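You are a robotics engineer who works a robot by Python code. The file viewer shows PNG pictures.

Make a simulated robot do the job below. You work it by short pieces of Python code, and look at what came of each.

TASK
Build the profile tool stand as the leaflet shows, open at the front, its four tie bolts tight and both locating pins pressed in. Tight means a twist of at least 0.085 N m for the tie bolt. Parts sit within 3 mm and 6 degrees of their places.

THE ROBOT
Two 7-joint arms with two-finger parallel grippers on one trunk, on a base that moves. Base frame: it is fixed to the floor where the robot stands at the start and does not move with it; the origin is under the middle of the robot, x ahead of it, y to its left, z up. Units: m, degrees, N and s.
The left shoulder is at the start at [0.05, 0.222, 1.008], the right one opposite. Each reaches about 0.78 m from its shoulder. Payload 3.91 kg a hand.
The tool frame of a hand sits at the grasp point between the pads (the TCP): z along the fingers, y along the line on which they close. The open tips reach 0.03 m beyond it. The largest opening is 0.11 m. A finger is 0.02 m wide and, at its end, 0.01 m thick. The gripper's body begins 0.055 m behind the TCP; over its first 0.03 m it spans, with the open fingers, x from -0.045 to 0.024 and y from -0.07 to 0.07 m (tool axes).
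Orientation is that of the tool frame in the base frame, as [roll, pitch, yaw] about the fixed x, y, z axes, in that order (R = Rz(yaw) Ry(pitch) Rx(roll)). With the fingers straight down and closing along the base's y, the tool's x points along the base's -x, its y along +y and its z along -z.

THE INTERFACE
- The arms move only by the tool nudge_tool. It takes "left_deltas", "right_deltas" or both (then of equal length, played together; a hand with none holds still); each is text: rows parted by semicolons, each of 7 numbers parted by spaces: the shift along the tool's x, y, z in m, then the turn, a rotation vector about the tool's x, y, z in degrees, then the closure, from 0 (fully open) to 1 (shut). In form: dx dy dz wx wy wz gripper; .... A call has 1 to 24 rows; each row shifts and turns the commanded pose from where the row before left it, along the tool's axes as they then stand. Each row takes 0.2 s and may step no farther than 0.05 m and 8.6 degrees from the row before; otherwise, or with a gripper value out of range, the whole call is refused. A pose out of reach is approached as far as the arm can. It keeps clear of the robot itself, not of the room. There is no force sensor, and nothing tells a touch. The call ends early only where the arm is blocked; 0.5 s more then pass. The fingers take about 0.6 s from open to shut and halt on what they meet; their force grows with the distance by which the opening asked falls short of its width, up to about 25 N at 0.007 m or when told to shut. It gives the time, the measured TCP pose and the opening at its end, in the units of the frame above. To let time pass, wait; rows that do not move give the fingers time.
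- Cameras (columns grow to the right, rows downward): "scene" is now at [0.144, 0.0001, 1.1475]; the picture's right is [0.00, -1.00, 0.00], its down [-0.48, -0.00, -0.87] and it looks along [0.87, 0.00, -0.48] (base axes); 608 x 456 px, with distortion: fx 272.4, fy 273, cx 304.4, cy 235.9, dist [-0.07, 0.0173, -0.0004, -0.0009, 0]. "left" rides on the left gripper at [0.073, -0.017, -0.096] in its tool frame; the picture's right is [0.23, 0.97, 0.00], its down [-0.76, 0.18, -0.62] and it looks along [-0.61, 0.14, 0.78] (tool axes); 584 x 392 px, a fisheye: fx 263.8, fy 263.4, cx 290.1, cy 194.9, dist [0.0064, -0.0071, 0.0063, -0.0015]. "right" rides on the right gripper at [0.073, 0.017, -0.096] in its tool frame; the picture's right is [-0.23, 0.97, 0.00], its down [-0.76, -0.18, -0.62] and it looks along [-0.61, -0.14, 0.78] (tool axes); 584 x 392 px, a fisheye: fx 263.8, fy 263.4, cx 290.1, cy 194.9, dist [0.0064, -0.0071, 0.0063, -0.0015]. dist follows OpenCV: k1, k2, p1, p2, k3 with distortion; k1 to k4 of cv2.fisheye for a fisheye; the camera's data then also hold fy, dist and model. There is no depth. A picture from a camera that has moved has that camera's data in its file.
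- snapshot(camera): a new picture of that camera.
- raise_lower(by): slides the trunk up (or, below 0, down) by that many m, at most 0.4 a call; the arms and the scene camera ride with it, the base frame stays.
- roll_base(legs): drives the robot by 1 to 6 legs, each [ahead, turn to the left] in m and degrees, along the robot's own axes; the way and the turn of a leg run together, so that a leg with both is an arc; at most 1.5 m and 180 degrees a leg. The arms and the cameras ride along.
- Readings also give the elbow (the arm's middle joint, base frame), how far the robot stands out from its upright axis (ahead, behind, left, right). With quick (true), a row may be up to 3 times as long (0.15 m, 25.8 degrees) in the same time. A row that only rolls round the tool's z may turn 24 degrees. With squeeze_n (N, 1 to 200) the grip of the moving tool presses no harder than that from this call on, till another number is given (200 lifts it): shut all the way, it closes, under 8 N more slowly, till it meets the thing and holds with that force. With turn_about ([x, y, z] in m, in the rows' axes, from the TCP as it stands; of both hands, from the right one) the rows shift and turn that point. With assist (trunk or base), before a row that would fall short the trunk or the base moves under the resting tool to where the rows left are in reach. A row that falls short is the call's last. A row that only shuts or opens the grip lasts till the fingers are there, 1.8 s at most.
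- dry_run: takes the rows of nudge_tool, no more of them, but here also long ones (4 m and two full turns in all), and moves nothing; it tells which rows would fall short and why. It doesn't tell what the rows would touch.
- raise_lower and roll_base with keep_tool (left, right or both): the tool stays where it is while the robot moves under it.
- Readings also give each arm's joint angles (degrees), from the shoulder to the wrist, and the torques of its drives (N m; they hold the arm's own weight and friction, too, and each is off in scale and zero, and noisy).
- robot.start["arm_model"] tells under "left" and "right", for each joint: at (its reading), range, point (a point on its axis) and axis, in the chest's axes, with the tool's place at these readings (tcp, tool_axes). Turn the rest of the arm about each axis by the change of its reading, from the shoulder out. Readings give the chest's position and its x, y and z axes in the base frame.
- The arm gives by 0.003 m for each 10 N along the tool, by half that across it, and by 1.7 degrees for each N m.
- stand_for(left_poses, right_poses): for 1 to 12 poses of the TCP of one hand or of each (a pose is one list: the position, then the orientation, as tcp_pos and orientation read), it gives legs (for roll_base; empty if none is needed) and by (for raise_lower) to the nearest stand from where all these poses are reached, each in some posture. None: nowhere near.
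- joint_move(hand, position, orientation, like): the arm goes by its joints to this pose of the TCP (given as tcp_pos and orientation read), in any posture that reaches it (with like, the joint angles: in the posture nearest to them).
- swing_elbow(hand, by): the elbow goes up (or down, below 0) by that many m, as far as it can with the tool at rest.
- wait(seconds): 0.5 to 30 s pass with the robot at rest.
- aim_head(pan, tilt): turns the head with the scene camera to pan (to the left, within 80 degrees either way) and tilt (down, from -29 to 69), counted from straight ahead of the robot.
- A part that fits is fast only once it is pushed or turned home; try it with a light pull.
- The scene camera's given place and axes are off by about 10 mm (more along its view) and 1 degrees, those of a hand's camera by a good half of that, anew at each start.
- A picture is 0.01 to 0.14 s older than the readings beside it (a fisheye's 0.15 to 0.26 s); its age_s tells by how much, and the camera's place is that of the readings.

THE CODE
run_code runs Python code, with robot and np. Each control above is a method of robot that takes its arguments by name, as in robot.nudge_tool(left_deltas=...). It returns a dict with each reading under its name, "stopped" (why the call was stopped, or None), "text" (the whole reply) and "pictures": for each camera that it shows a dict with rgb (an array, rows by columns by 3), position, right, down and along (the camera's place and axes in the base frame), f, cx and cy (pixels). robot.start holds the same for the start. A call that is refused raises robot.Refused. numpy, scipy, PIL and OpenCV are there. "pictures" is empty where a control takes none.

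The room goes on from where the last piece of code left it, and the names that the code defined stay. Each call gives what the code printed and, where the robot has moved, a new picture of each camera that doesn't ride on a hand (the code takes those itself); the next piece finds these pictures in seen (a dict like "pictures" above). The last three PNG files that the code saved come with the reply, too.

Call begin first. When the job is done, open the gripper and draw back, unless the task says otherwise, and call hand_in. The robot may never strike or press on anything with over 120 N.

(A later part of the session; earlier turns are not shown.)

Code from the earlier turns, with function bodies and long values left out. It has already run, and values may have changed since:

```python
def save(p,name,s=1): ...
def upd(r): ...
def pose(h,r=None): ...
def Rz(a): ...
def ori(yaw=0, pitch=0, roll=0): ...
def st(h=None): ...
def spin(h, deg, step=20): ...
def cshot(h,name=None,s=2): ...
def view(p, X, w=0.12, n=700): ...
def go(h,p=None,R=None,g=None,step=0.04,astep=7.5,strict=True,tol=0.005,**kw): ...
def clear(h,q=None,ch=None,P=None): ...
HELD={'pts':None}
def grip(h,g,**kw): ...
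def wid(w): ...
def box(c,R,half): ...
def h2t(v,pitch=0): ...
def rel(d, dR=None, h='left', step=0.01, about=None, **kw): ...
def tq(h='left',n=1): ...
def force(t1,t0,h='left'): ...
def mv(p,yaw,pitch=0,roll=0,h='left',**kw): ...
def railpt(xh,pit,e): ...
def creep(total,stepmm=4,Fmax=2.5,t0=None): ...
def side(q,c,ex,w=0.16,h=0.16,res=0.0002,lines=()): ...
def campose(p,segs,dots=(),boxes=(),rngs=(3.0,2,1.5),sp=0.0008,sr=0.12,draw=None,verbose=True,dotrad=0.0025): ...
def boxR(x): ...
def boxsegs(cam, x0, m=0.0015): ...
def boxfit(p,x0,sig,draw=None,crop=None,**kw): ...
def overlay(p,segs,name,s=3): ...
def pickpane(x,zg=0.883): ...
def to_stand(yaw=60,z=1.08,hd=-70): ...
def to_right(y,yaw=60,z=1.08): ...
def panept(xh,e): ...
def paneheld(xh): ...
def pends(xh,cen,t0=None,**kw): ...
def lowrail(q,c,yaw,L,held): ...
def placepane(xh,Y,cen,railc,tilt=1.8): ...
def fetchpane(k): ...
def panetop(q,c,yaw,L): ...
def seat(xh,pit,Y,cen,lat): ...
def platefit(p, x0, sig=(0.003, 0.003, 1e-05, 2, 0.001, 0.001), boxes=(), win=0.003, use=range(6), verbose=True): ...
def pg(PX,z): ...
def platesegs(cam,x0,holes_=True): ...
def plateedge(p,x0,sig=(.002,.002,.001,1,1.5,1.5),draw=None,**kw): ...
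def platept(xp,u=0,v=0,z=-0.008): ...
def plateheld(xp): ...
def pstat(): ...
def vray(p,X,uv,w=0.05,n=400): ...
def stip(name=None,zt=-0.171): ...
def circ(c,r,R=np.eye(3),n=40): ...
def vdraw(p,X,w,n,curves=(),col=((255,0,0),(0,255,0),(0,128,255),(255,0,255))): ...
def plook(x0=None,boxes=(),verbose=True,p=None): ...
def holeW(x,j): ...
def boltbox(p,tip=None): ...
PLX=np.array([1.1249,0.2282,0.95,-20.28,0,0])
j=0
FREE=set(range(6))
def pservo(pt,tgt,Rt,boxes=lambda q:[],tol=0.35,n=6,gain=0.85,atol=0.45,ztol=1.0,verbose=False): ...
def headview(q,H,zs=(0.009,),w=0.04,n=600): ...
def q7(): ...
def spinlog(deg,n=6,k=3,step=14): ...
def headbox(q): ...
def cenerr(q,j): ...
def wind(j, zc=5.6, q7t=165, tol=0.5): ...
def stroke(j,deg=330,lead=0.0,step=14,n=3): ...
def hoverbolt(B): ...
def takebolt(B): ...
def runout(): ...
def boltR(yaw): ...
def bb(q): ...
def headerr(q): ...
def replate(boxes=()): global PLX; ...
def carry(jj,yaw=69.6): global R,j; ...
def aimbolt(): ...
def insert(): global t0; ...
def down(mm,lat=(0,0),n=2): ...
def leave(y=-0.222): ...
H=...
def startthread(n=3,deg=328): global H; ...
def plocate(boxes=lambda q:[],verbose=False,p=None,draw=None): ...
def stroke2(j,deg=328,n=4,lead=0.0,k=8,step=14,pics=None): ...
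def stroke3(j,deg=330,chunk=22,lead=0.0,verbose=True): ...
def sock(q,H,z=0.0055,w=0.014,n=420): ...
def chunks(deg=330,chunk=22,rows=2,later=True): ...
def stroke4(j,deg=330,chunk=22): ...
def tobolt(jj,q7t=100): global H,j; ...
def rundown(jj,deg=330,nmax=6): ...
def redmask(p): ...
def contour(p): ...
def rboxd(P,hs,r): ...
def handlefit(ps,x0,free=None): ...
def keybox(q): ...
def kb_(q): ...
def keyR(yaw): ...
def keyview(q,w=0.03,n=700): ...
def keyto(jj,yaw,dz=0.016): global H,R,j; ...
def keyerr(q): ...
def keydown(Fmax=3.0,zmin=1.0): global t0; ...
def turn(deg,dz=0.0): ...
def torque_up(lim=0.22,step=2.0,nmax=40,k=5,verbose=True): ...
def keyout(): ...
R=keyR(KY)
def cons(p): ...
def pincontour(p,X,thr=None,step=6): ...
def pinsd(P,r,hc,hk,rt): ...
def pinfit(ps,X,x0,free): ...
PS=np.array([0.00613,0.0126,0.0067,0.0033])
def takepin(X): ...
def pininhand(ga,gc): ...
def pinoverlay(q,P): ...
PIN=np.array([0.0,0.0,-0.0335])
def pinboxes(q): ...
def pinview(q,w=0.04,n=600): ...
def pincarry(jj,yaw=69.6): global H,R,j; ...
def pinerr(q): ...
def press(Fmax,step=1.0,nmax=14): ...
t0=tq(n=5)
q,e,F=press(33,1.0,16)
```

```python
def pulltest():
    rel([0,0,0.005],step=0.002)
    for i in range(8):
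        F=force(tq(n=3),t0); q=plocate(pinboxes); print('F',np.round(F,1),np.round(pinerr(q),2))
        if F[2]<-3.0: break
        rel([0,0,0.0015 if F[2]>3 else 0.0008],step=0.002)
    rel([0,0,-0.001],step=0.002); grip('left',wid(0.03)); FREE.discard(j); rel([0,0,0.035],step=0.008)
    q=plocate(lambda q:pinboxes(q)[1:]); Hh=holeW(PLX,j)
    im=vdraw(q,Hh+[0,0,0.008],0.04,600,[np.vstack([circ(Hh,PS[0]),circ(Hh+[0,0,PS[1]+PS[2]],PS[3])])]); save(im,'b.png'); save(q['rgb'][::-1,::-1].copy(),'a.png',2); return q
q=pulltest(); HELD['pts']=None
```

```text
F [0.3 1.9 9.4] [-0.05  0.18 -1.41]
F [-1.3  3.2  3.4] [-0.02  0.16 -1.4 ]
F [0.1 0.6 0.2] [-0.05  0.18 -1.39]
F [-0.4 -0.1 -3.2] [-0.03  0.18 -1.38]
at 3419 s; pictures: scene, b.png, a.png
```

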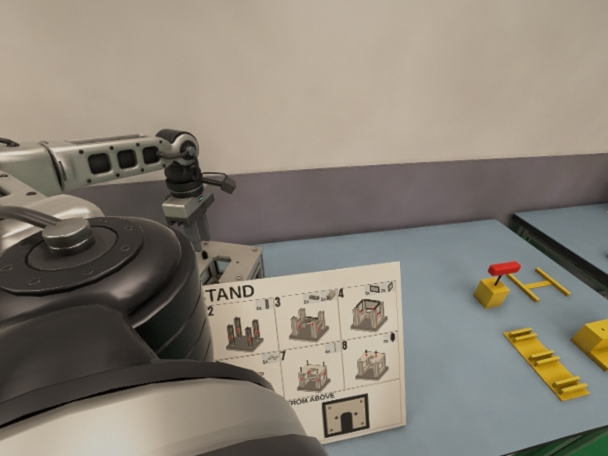

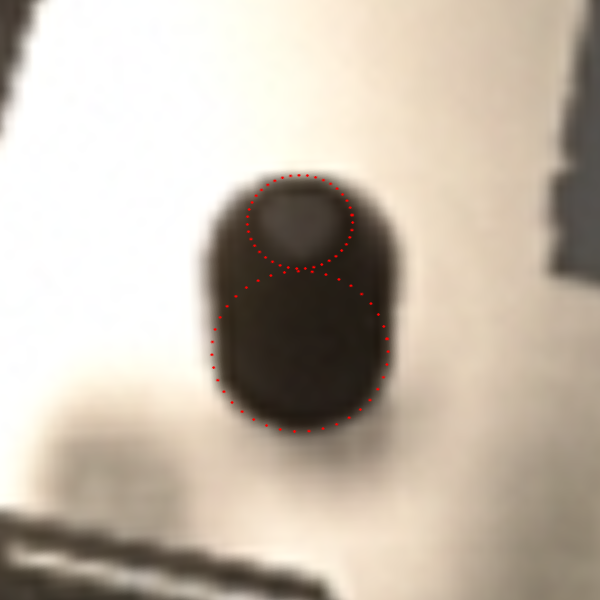

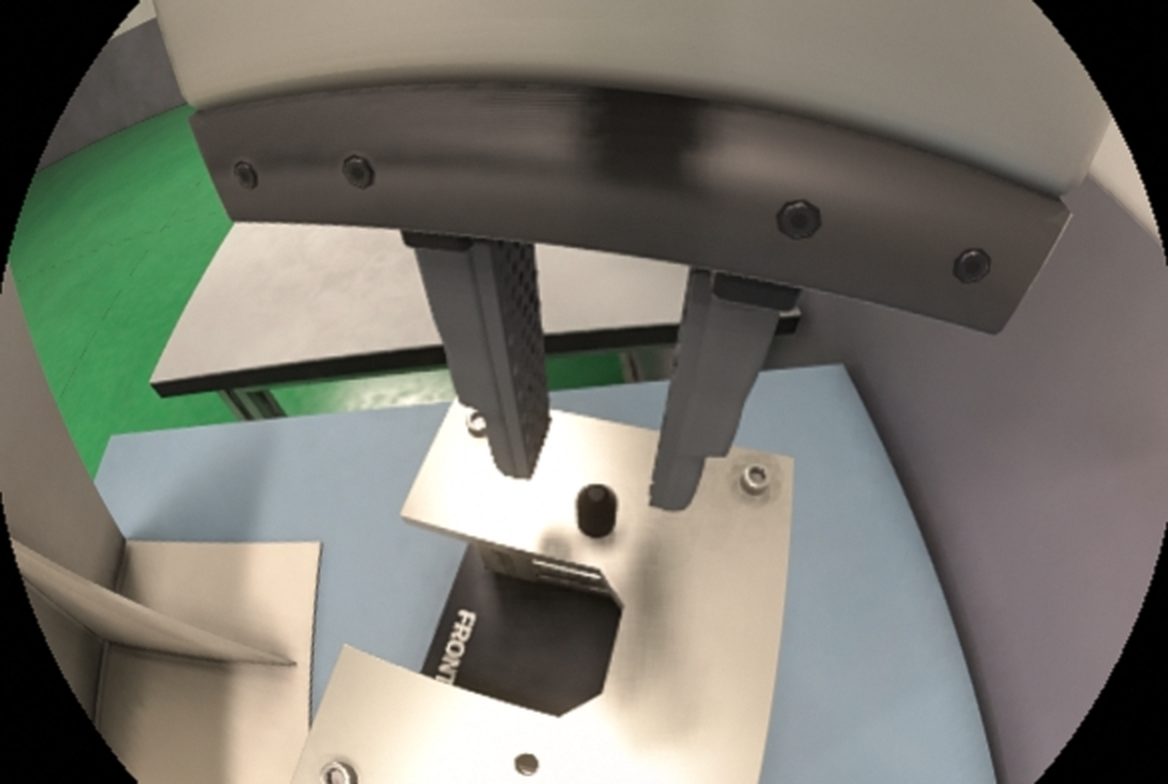

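```python
leave(-0.27); upd(robot.aim_head(pan=35,tilt=52))
P2=np.array([0.7975,-0.664,0.8137]); mv([0.85,-0.60,1.03],10); mv([P2[0],P2[1],0.95],0)
p=cons(cshot('left')); x=pinfit([p],P2+[0,0,0.008],np.r_[P2,PS],[1,1,0,0,0,0,0]); st('left')
if np.abs(x[:2]-P2[:2]).max()<0.005:
    P2[:2]=x[:2]; ga,gb,gc=takepin(P2); PH2=pininhand(ga,gc); print(ga['tcp'])
    PIN=np.array([PH2[0],0.0,PH2[2]]); save(np.hstack([pinoverlay(ga,PH2),pinoverlay(gc,PIN)]),'c.png')
```

```text
base [  0.4964  -0.2649 -90.2   ] sweep clearance 0.107
left [ 1.0855 -0.4729  1.0812] ypr [40.1 -0.1 -0.1] w 0.0295 q [80.8, 116.5, -78.5, 100.6, -85.3, 92.4, -65.2] elb [ 0.988 -0.201  1.257]
rms 0.21 [ 798.27 -663.28  813.7     6.13   12.6     6.7     3.3 ]
left [ 0.7953 -0.6648  0.9527] ypr [-0.2 -0.   0.1] w 0.0295 q [70.9, 65.6, -85.3, 108.8, -101.6, 80.8, -46.2] elb [ 0.977 -0.449  1.194]
rms 0.24 [ 797.95 -663.98  813.7     6.13   12.6     6.7     3.3 ]
e [-0.2  -1.18]
rms 0.19 [ 797.77 -663.35  813.7     6.13   12.6     6.7     3.3 ]
e [0.18 0.29]
F [-0.2 -0.1 -0.5]
left [ 0.797  -0.6646  0.847 ] ypr [ 0.1 -0.   0.3] w 0.0295 q [59.7, 59.6, -89.5, 98.1, -109.6, 67.4, -47.6] elb [ 0.962 -0.458  1.157]
(0.0121, 0.0115)
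F [0.1 0.1 0.3]
rms 0.26 [  0.4    0.84 -33.26   6.13  12.6    6.7    3.3 ]
[ 0.7975 -0.6649  0.847 ]
at 3451 s; pictures: scene, a.png, b.png, c.png
```

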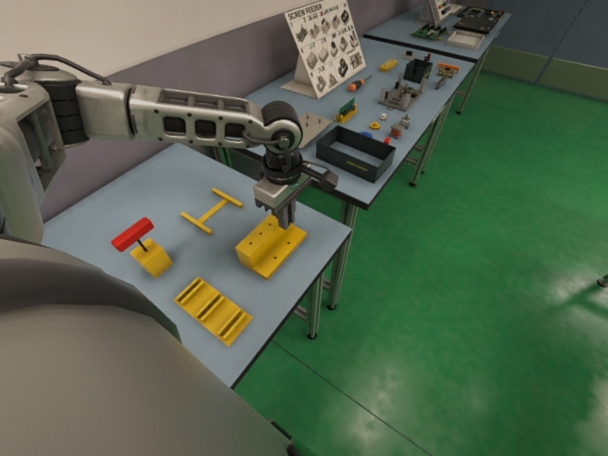

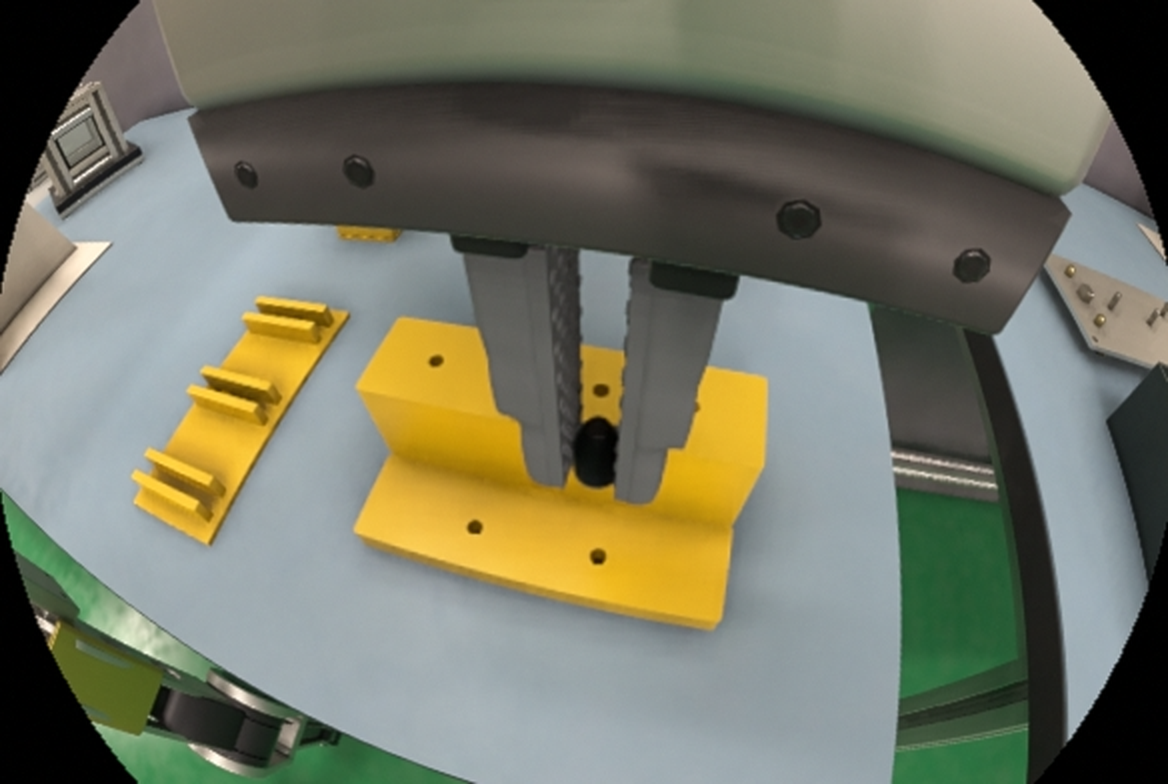

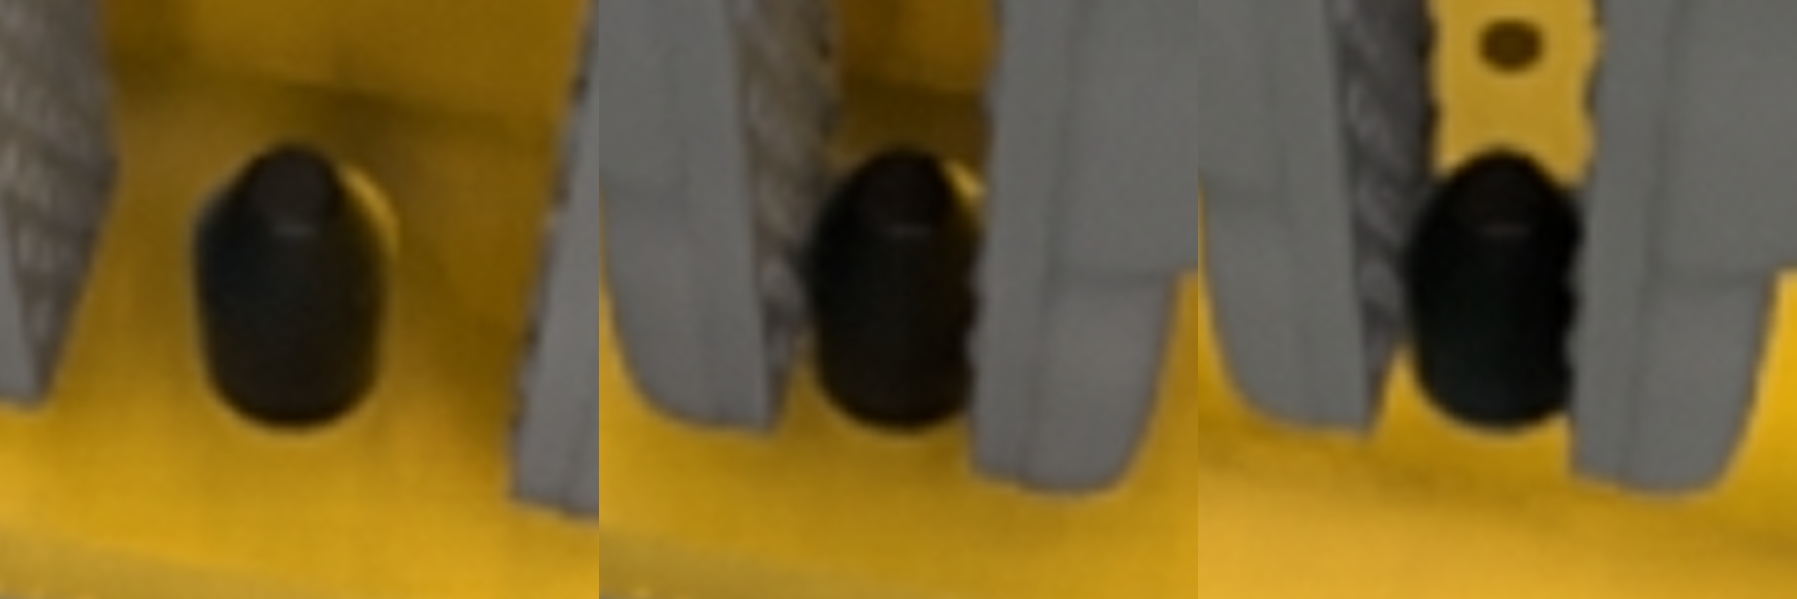

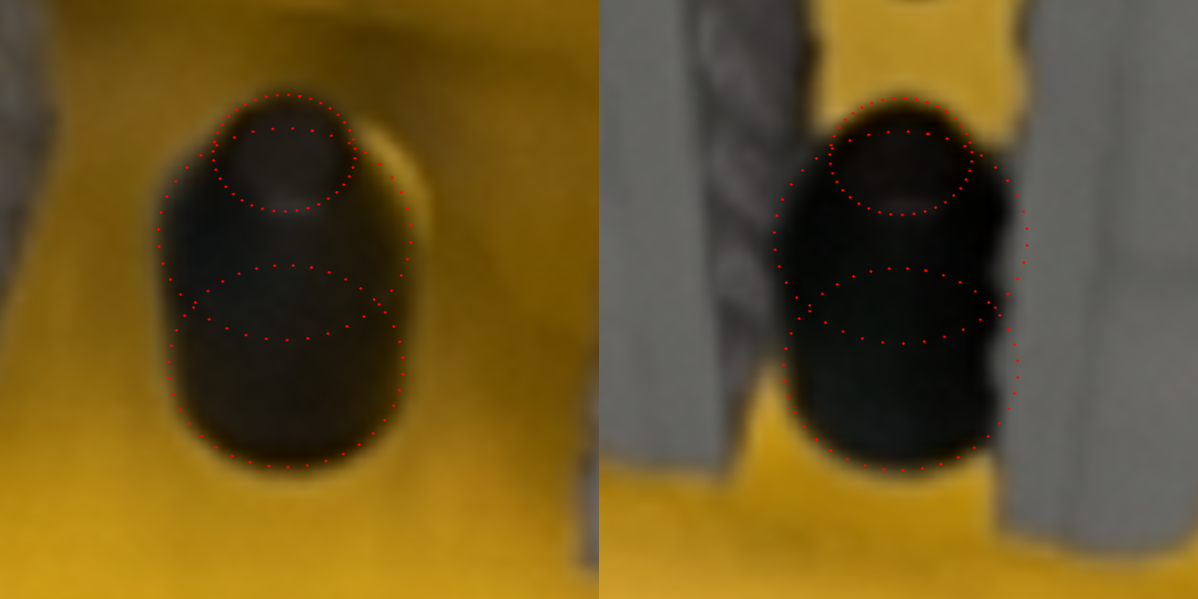

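```python
PIN=np.array([0.0002,0.0,-0.0331]); mv([0.80,-0.66,1.0],0); mv([0.95,-0.52,1.08],30); q,e=pincarry(5); print(np.round(clear('left'),3))
```

```text
base [  0.4917   0.1953 -89.9   ] sweep clearance 0.108
base [  0.4896   0.1956 -70.6   ] sweep clearance 0.109
left [1.1122 0.2013 1.0783] ypr [79.9  0.1  0.2] w 0.0115 q [80.1, 118.5, -78.7, 102.8, -84.7, 91.6, -44.7] elb [0.933 0.428 1.259]
  platefit [5] [-0.    0.01]
plate moved in my frame by [-0.26 -1.5 ] -0.09
  err [-0.65 -2.57  5.25] ang [ 0.4  -0.14 -0.07]
  err [-0.04  0.27  0.77] ang [-0.13 -0.02 -0.07]
  err [-0.05  0.27 15.3 ] ang [-0.13 -0.01 -0.07]
  err [-0.03  0.46  2.62] ang [-0.14  0.   -0.07]
  err [-0.02  0.38  0.56] ang [-0.15 -0.05 -0.09]
  err [-0.22 -0.59 -0.57] ang [-0.16 -0.   -0.07]
  err [ 0.16  0.81 -0.11] ang [-0.15 -0.09 -0.07]
  err [-0.08 -0.24 -0.15] ang [-0.13 -0.03 -0.06]
left [1.1107 0.1895 0.992 ] ypr [69.6  0.2  0.1] w 0.0115 q [76.7, 115.2, -91.8, 102.7, -87.5, 75.4, -52.9] elb [0.944 0.415 1.257]
[0.112 0.12  0.144 0.109 0.152]
at 3472 s; pictures: scene, b.png, a.png
```

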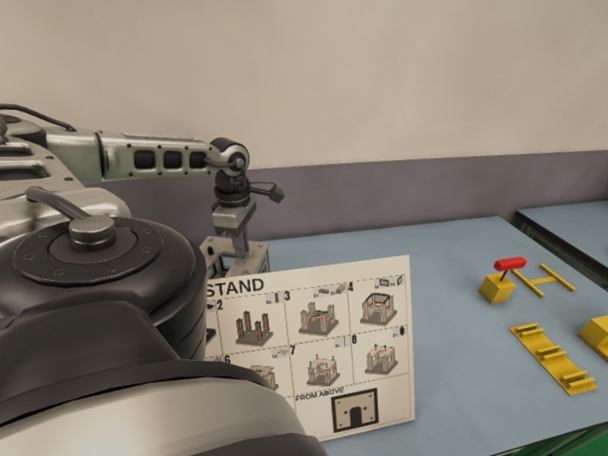

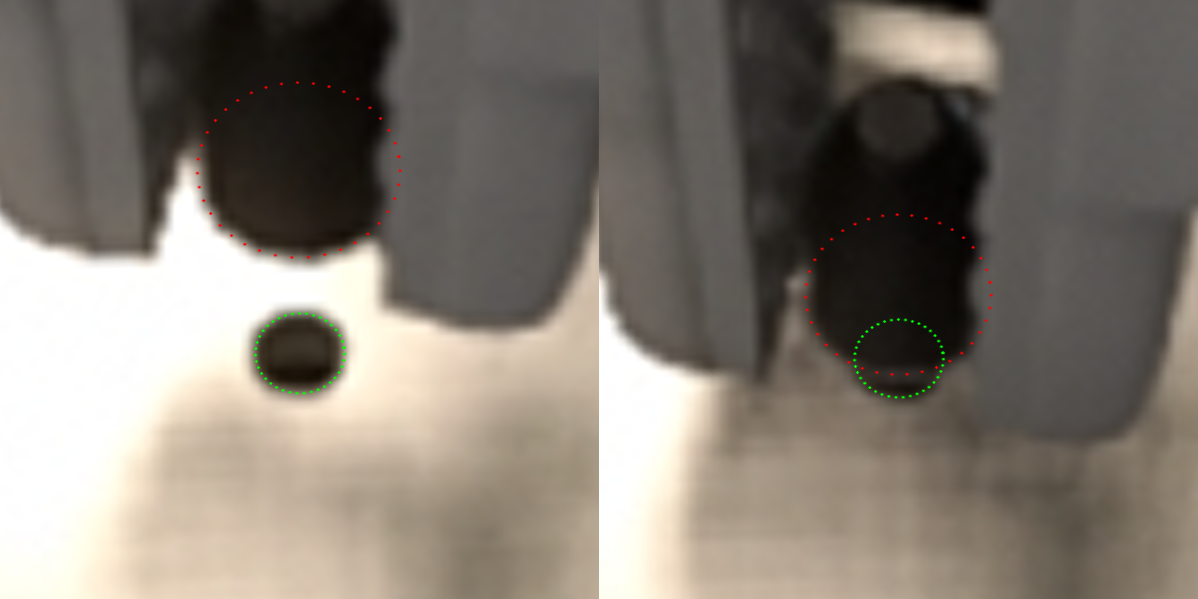

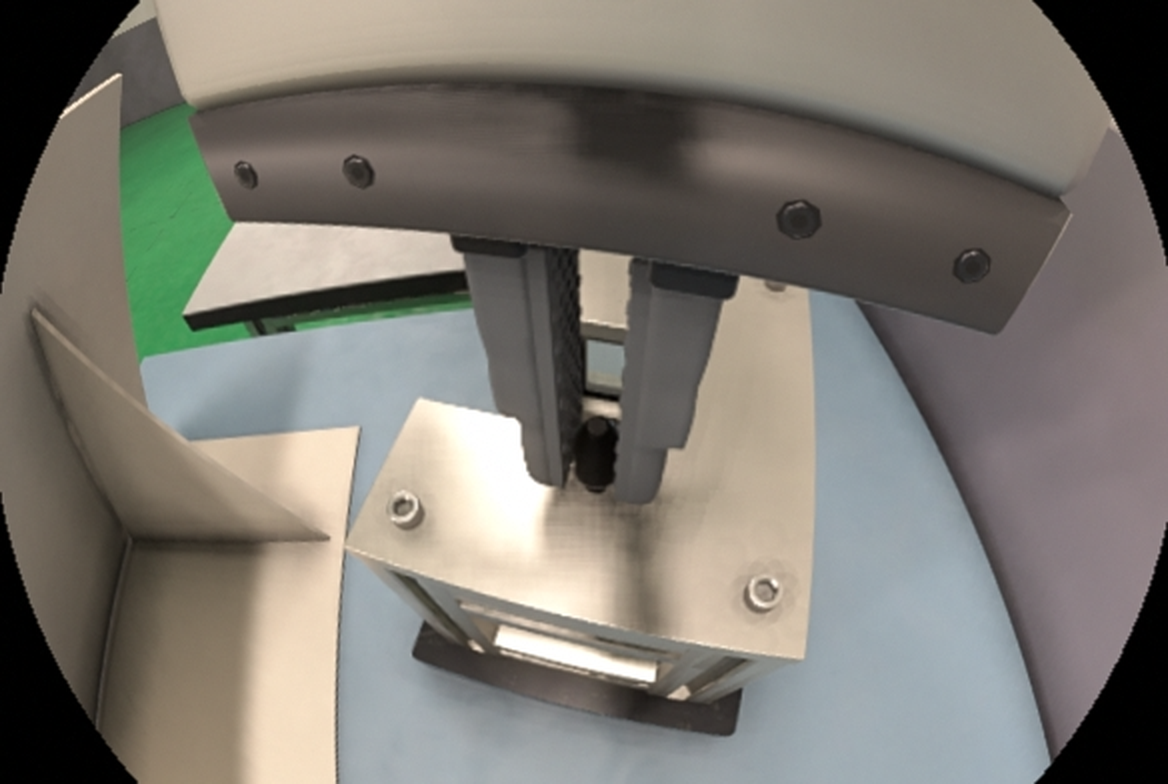

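```python
rel([0,0.0002,0]); t0=tq(n=5); q,e,F=press(9); save(np.hstack([pinview(q),pinoverlay(q,PIN)]),'b.png')
```

```text
F [ 0.3  0.  -0.6] shoulder [-0.02 -0.23  9.21] tcp z 0.9901
F [ 0.4  0.1 -0.4] shoulder [-0.   -0.24  8.15] tcp z 0.9911
F [ 0.   1.5 -0.4] shoulder [-0.02  0.32  7.17] tcp z 0.99
F [0.4 2.4 1.3] shoulder [-0.03  0.24  6.72] tcp z 0.9895
F [2.3 2.6 4.1] shoulder [-0.03  0.16  6.46] tcp z 0.9887
F [0.6 2.9 3.2] shoulder [0.01 0.23 5.53] tcp z 0.9868
F [0.5 2.7 4.6] shoulder [-0.    0.22  5.19] tcp z 0.9865
F [0.9 3.2 7.2] shoulder [-0.05  0.2   4.81] tcp z 0.9873
F [0.7 3.2 8. ] shoulder [-0.02  0.25  4.66] tcp z 0.9872
F [1.7 1.7 9.7] shoulder [-0.08  0.35  3.99] tcp z 0.9866
at 3494 s; pictures: scene, b.png
```

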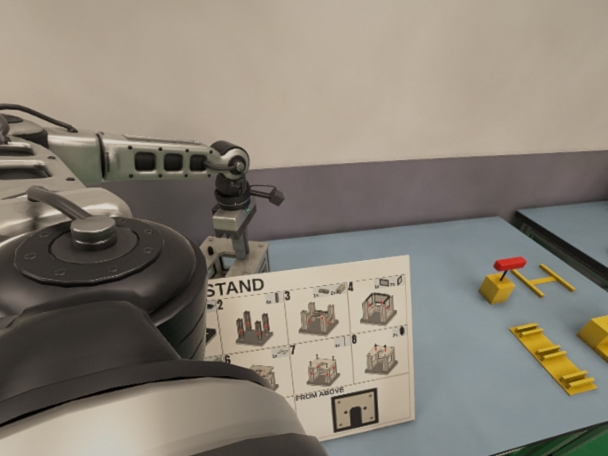

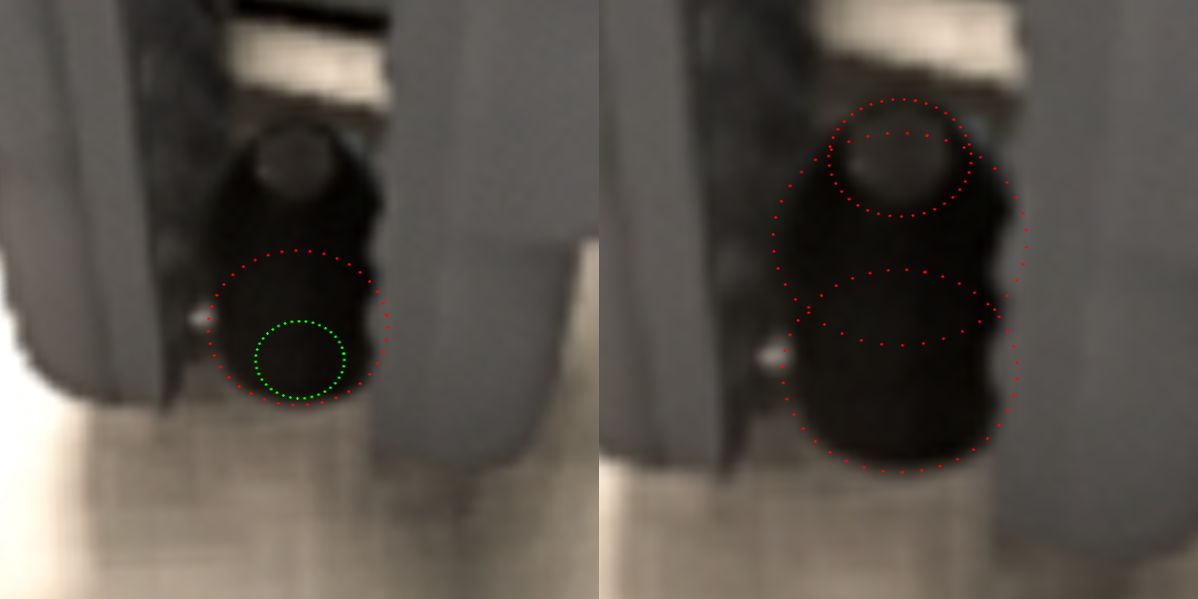

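```python
rel([0,0.0003,0]); q,e,F=press(22,1.0,16); save(np.hstack([pinview(q),pinoverlay(q,PIN)]),'c.png')
if e[2]<0.5:
    q=pulltest(); HELD['pts']=None
```

```text
F [ 1.6  1.7 12.8] shoulder [-0.04  0.33  3.24] tcp z 0.9848
F [ 1.5  1.9 13.5] shoulder [-0.04  0.31  3.07] tcp z 0.9846
F [ 0.2  2.4 14.3] shoulder [0.01 0.3  2.54] tcp z 0.9853
F [-0.2  2.6 15.4] shoulder [-0.01  0.26  2.35] tcp z 0.9852
F [ 0.2  2.5 11.9] shoulder [-0.01  0.27 -0.51] tcp z 0.982
F [ 0.1  2.4 13.4] shoulder [ 0.03  0.36 -0.7 ] tcp z 0.9818
F [0.1 0.2 0.1] [ 0.02  0.34 -0.7 ]
F [ 0.3 -0.2  0.1] [ 0.02  0.33 -0.69]
F [ 2.4 -1.  -2.3] [ 0.02  0.46 -0.7 ]
F [ 2.3 -1.3 -4.3] [-0.    0.46 -0.69]
at 3518 s; pictures: scene, c.png, b.png, a.png
```

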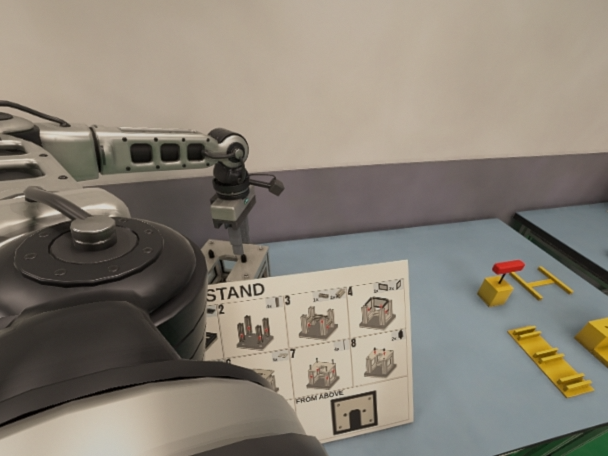

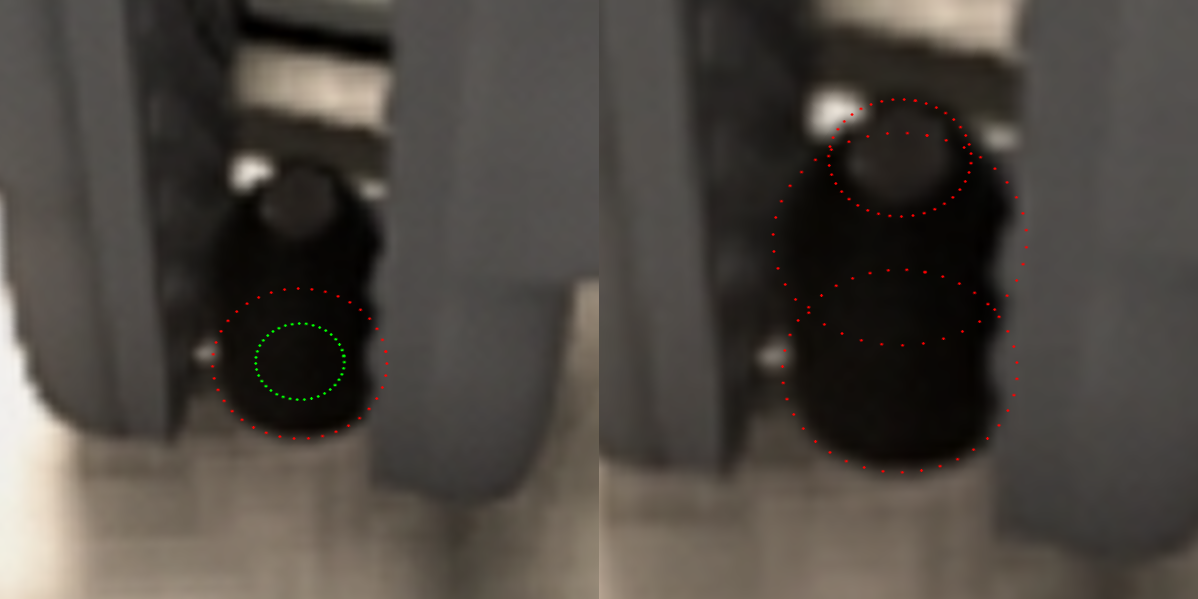

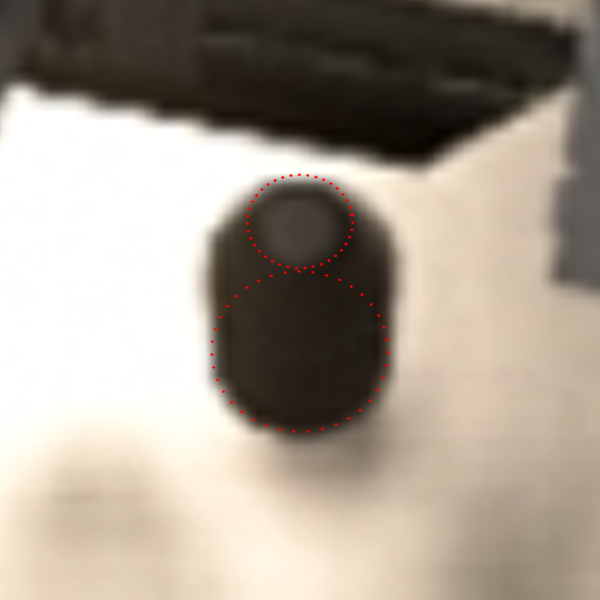

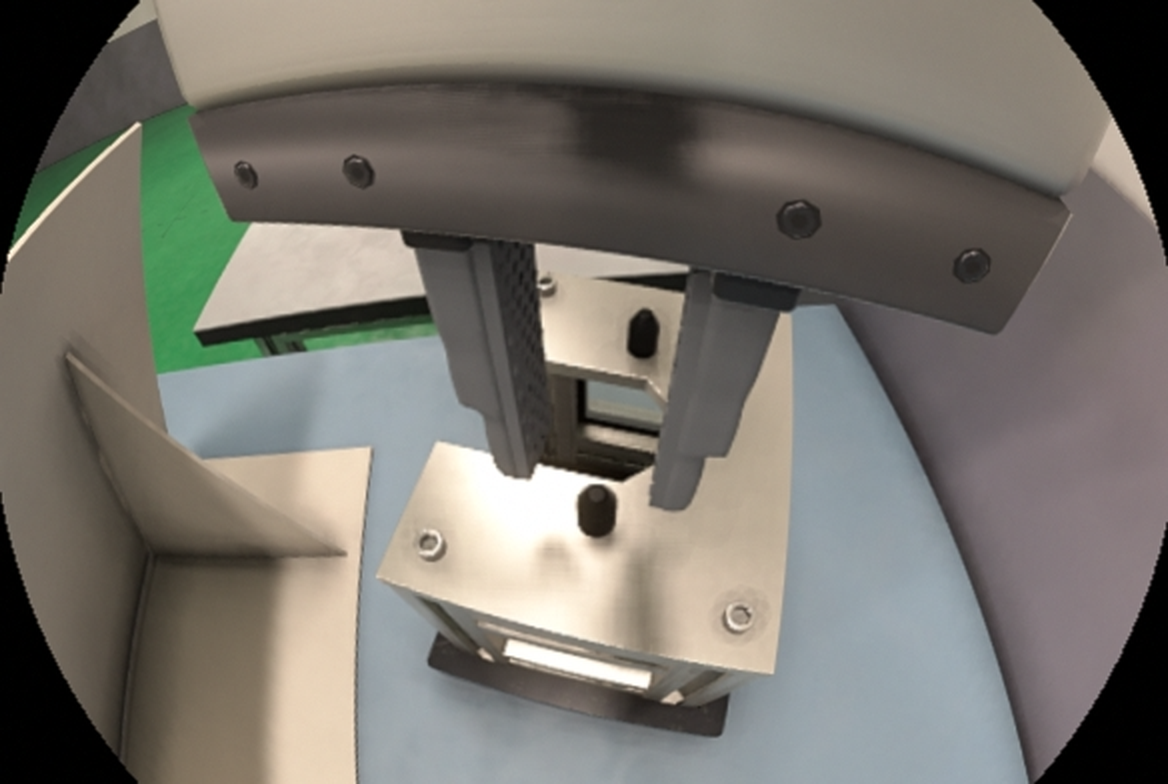

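```python
rel([0,0,0.04],step=0.01); grip('left',0)
def pw(u,v,z): return np.r_[(PLX[:3]+Rz(PLX[3])@np.array([u,v,0]))[:2],z]
mv(pw(0.01,-0.15,1.06),69.6); print(np.round(clear('left'),3))
for pit,z in ((15,1.04),(30,1.01),(45,0.985)):
    mv(pw(0.01,-0.15,z),69.6,pit); c=clear('left'); print(pit,np.round(c,3))
    if c.min()<0.045: break
st('left'); s1=cons(cshot('left','a.png'))
ex=Rz(PLX[3])[:,0]
save(side(s1,pw(0,-0.075,0.895),ex,0.19,0.19,0.0002,lines=(0.826,0.942,0.95,0.956)),'b.png')
```

```text
[0.106 0.137 0.141 0.096 0.146]
15 [0.098 0.131 0.12  0.081 0.121]
30 [0.084 0.109 0.096 0.067 0.109]
45 [0.071 0.071 0.073 0.06  0.1  ]
left [1.0805 0.0834 0.9854] ypr [69.7 44.9  0.4] w 0.1099 q [65.3, 75.1, -82.9, 93.5, -113.3, 115.7, -22.0] elb [1.014 0.232 1.203]
at 3525 s; pictures: scene, a.png, b.png
```

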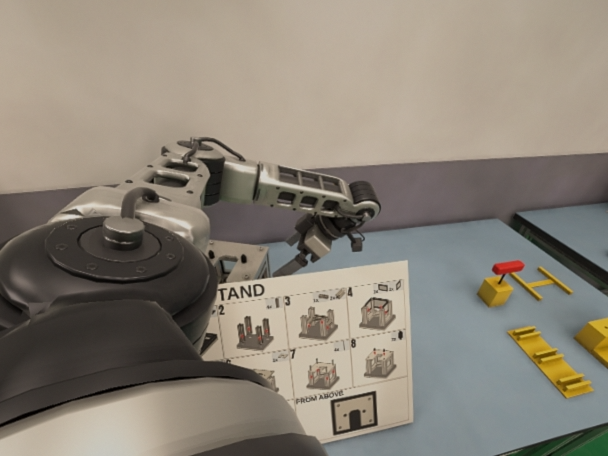

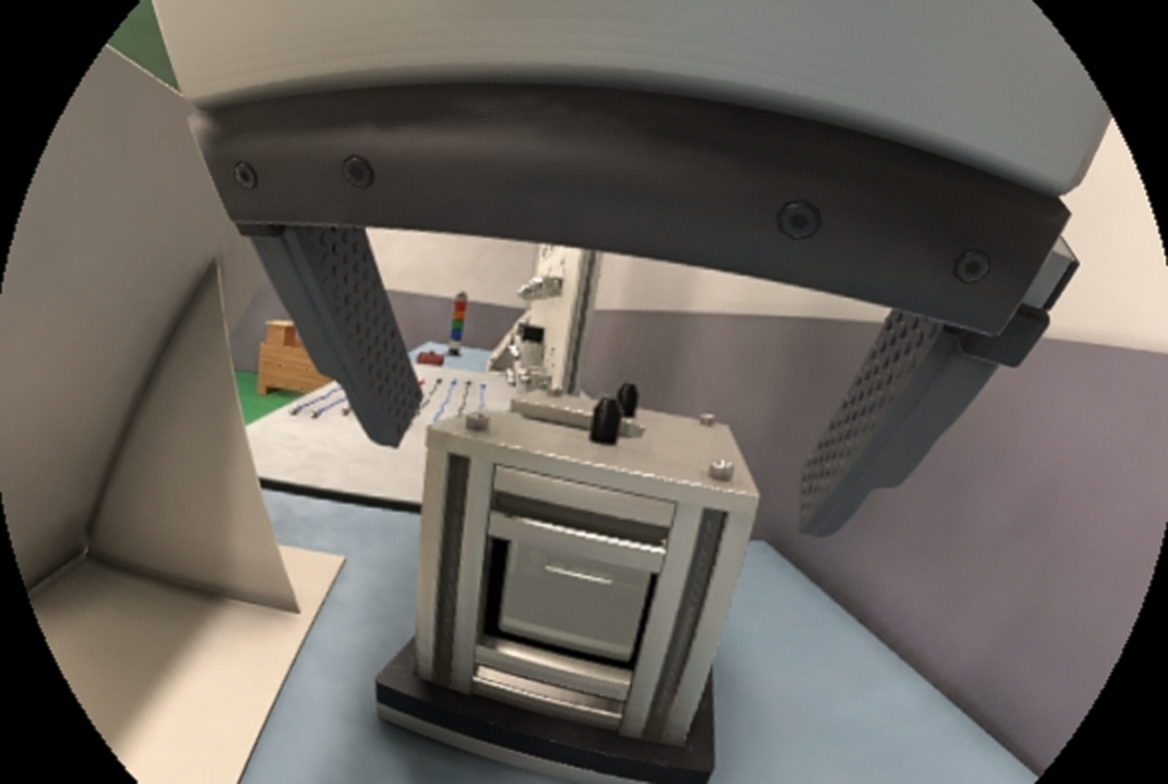

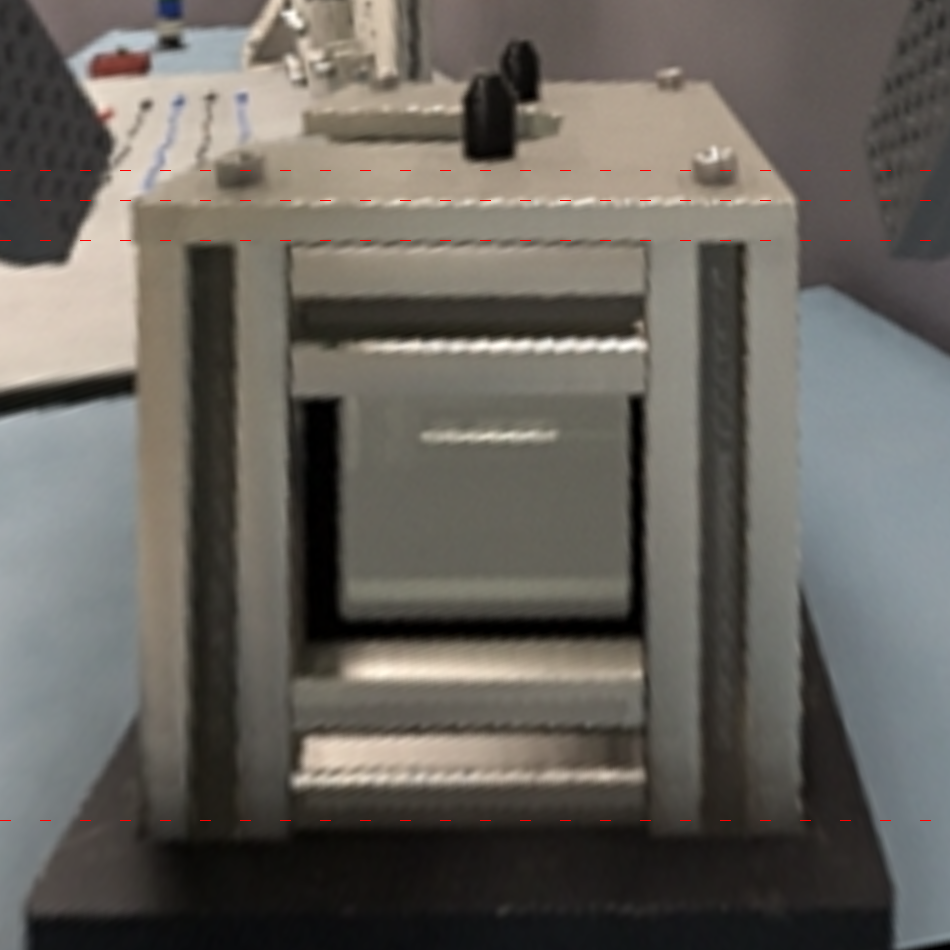

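```python
mv(pw(0.01,-0.15,1.03),69.6,20); mv(pw(0.01,-0.15,1.08),69.6,0)
mv(pw(0.04,-0.04,1.08),120); mv(pw(0.10,0.0,1.05),159.6); s2=cons(cshot('left')); st('left')
mv(pw(0.04,0.04,1.08),200); mv(pw(0.01,0.10,1.05),249.6); s3=cons(cshot('left')); st('left')
mv(pw(0.0,0.03,1.10),249.6); spin('left',90); mv(pw(-0.07,0.0,1.10),-20.4); s4=cons(cshot('left')); st('left'); print(np.round(clear('left'),3))
save(np.hstack([view(s,pw(0,0,0.9),0.26,640)[:639,:639] for s in (s2,s3,s4)]),'b.png')
```

```text
left [1.2198 0.1947 1.0479] ypr [159.4  -0.3   0.3] w 0.1099 q [73.6, 102.4, -78.5, 70.4, -85.0, 86.5, 18.0] elb [0.981 0.357 1.252]
left [1.1711 0.316  1.0509] ypr [-110.3   -0.1    0.1] w 0.1099 q [79.0, 123.7, -87.5, 84.1, -83.3, 84.0, 100.3] elb [0.91  0.445 1.268]
left hand would fall short: row 1 (row 1: joint 2, 7 at its end (1 is at the shoulder); short by 0.037 m and 0.0 degrees; another posture of the arm reaches the last pose; with assist the robot looks for a place from which the rows are in reach)
left [1.1349 0.2553 1.0995] ypr [-20.4   0.2   0.2] w 0.1099 q [5.6, 141.0, -68.7, 96.3, -24.5, 50.7, 173.3] elb [0.905 0.302 1.459]
Traceback (most recent call last):
  File "code187", line 4, in <module>
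    mv(pw(0.0,0.03,1.10),249.6); spin('left',90); mv(pw(-0.07,0.0,1.10),-20.4); s4=cons(cshot('left')); st('left'); print(np.round(clear('left'),3))
                                                  ~~^^^^^^^^^^^^^^^^^^^^^^^^^^
  File "code51", line 10, in mv
    if not ok: print(t); st(h); raise Short()
                                ^^^^^^^^^^^^^
Short
at 3540 s; pictures: scene
```

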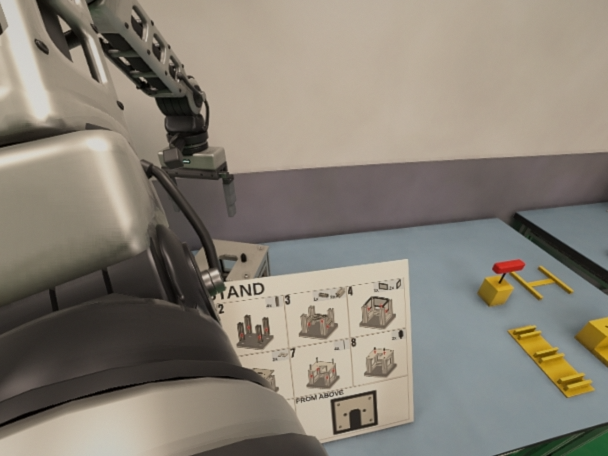

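```python
s4=cons(cshot('left'))
save(np.hstack([view(s,pw(0,0,0.9),0.26,640)[:639,:639] for s in (s2,s3,s4)]),'b.png')
spin('left',-270,15); st('left'); print(np.round(clear('left'),3))
mv(pw(-0.02,0.0,1.12),60); st('left')
mv(pw(-0.07,-0.02,1.13),-10); s5=cons(cshot('left')); st('left'); print(np.round(clear('left'),3))
save(view(s5,pw(0,0,0.9),0.28,900),'a.png')
```

```text
left [1.1354 0.2552 1.0989] ypr [69.5 -0.1 -0.1] w 0.1099 q [55.2, 127.1, -70.5, 96.1, -70.6, 79.0, -69.3] elb [0.912 0.429 1.336]
[0.17  0.203 0.207 0.161 0.212]
left [1.1069 0.2339 1.1201] ypr [59.8  0.4  0.3] w 0.1099 q [55.0, 129.1, -65.4, 103.1, -70.3, 82.1, -72.4] elb [0.902 0.435 1.346]
left [1.0538 0.2324 1.1314] ypr [-9.8 -0.  -0.4] w 0.1099 q [66.5, 133.7, -66.4, 115.8, -72.8, 88.2, -134.1] elb [0.873 0.46  1.322]
[0.173 0.196 0.167 0.15  0.138]
at 3548 s; pictures: scene, b.png, a.png
```

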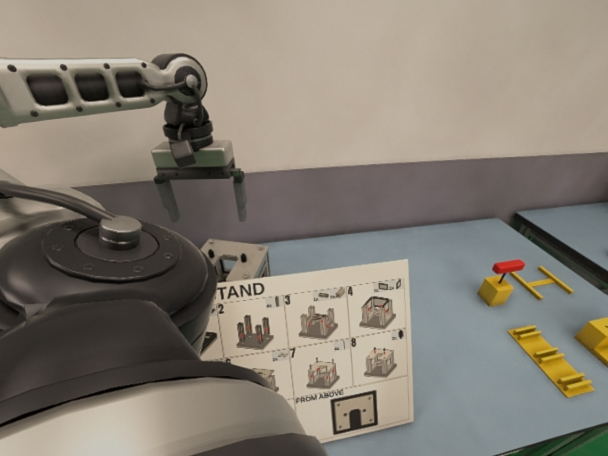

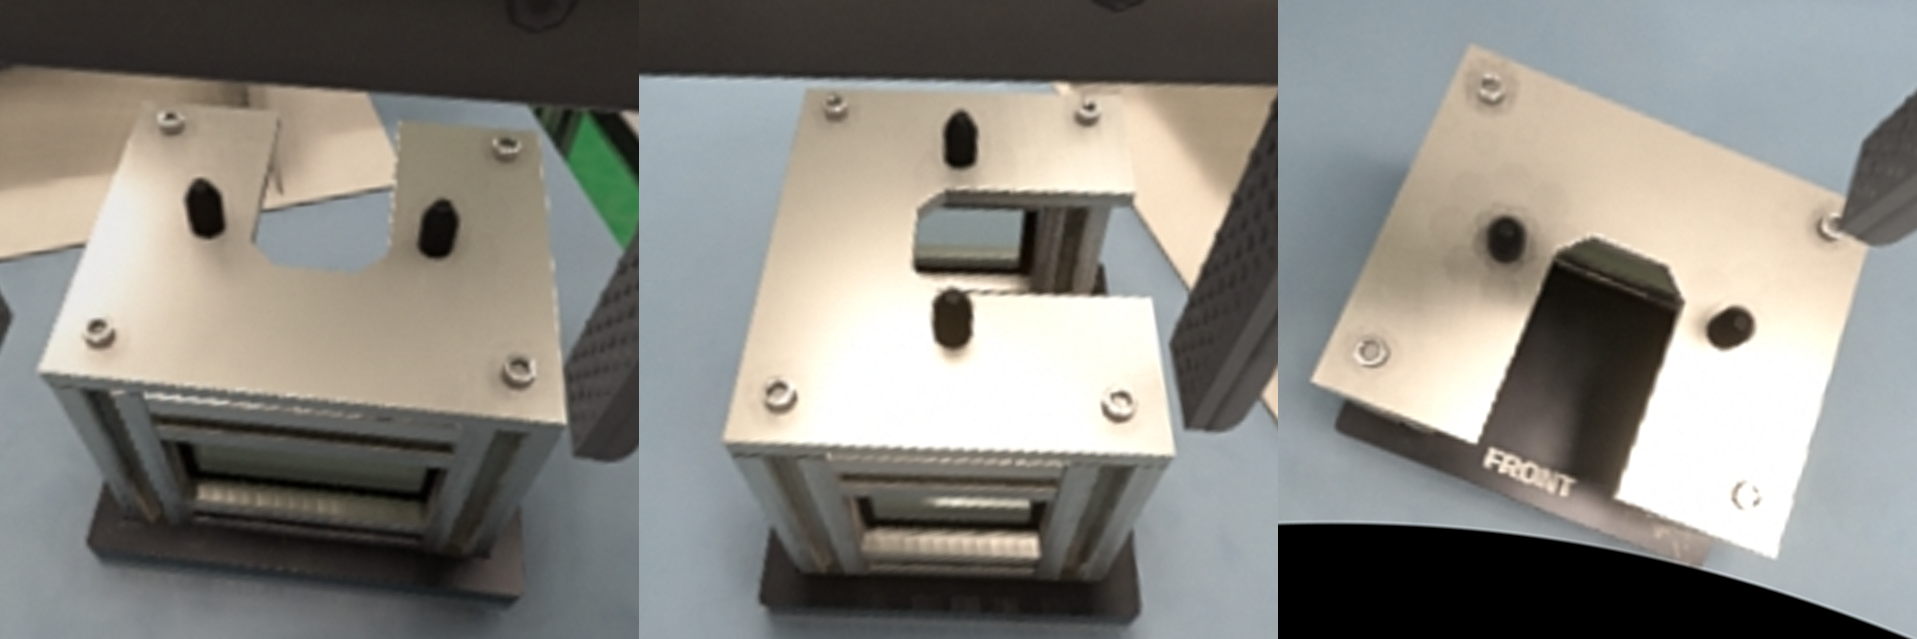

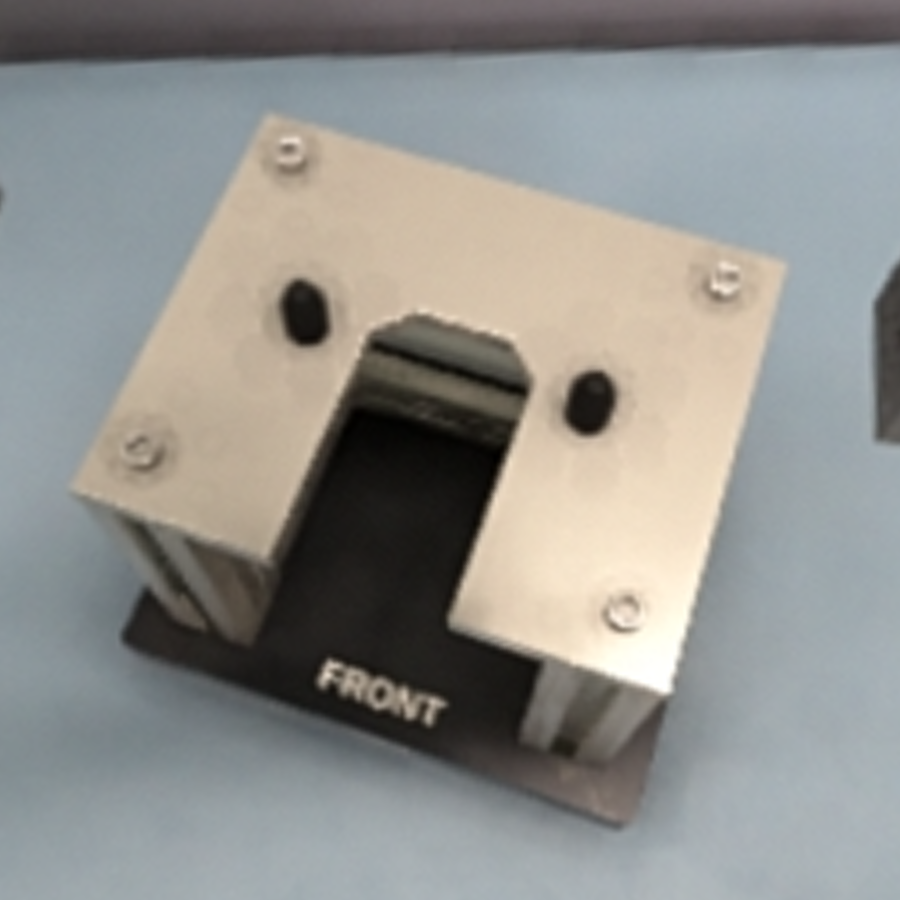

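```python
mv(pw(-0.02,-0.02,1.15),50); to_right(-0.15,60,1.15)
mv([0.93,-0.36,1.20],45); upd(robot.aim_head(pan=62,tilt=38)); upd(robot.wait(seconds=2)); st()
p=cshot('left','a.png')
```

```text
base [  0.4975  -0.1596 -88.8   ] sweep clearance 0.132
left [ 1.0885 -0.3628  1.1503] ypr [41.7 -0.2  0.3] w 0.1099 q [48.4, 121.4, -51.7, 97.5, -69.5, 88.7, -66.8] elb [ 0.981 -0.098  1.342]
left [ 0.9311 -0.3605  1.1985] ypr [44.9  0.2  0. ] w 0.1099 q [48.1, 129.0, -33.2, 125.5, -57.5, 91.9, -36.6] elb [ 0.958 -0.075  1.367]
right [ 0.2136 -0.4707  1.1765] ypr [-169.3   -0.2   -0.2] w 0.11 q [107.5, 75.4, -80.2, 127.2, -69.3, 108.2, -43.9] elb [-0.001 -0.308  1.27 ]
base [ 0.4975 -0.1601] -88.8 chest z 1.2368 t 3559.9
at 3560 s; pictures: scene, a.png
```

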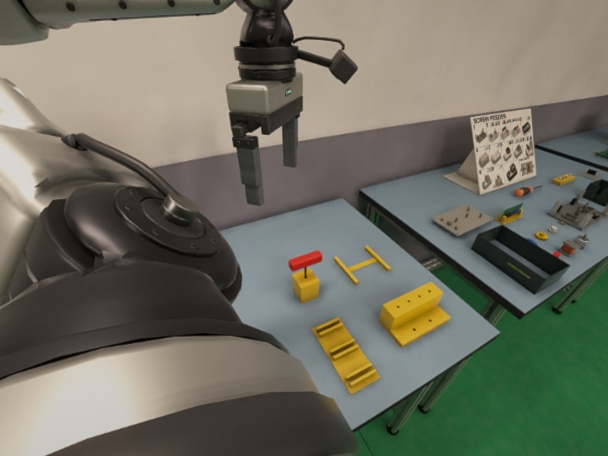

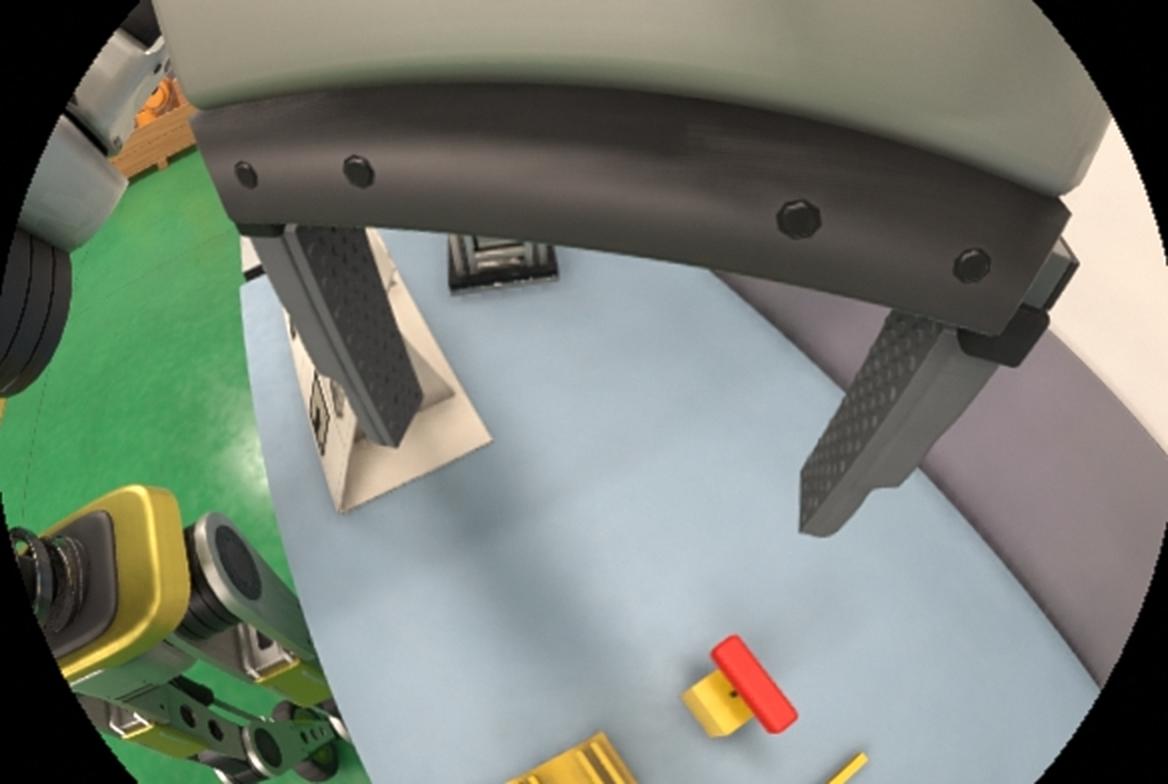

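Request:
hand_in()

```text
Handed in.
```

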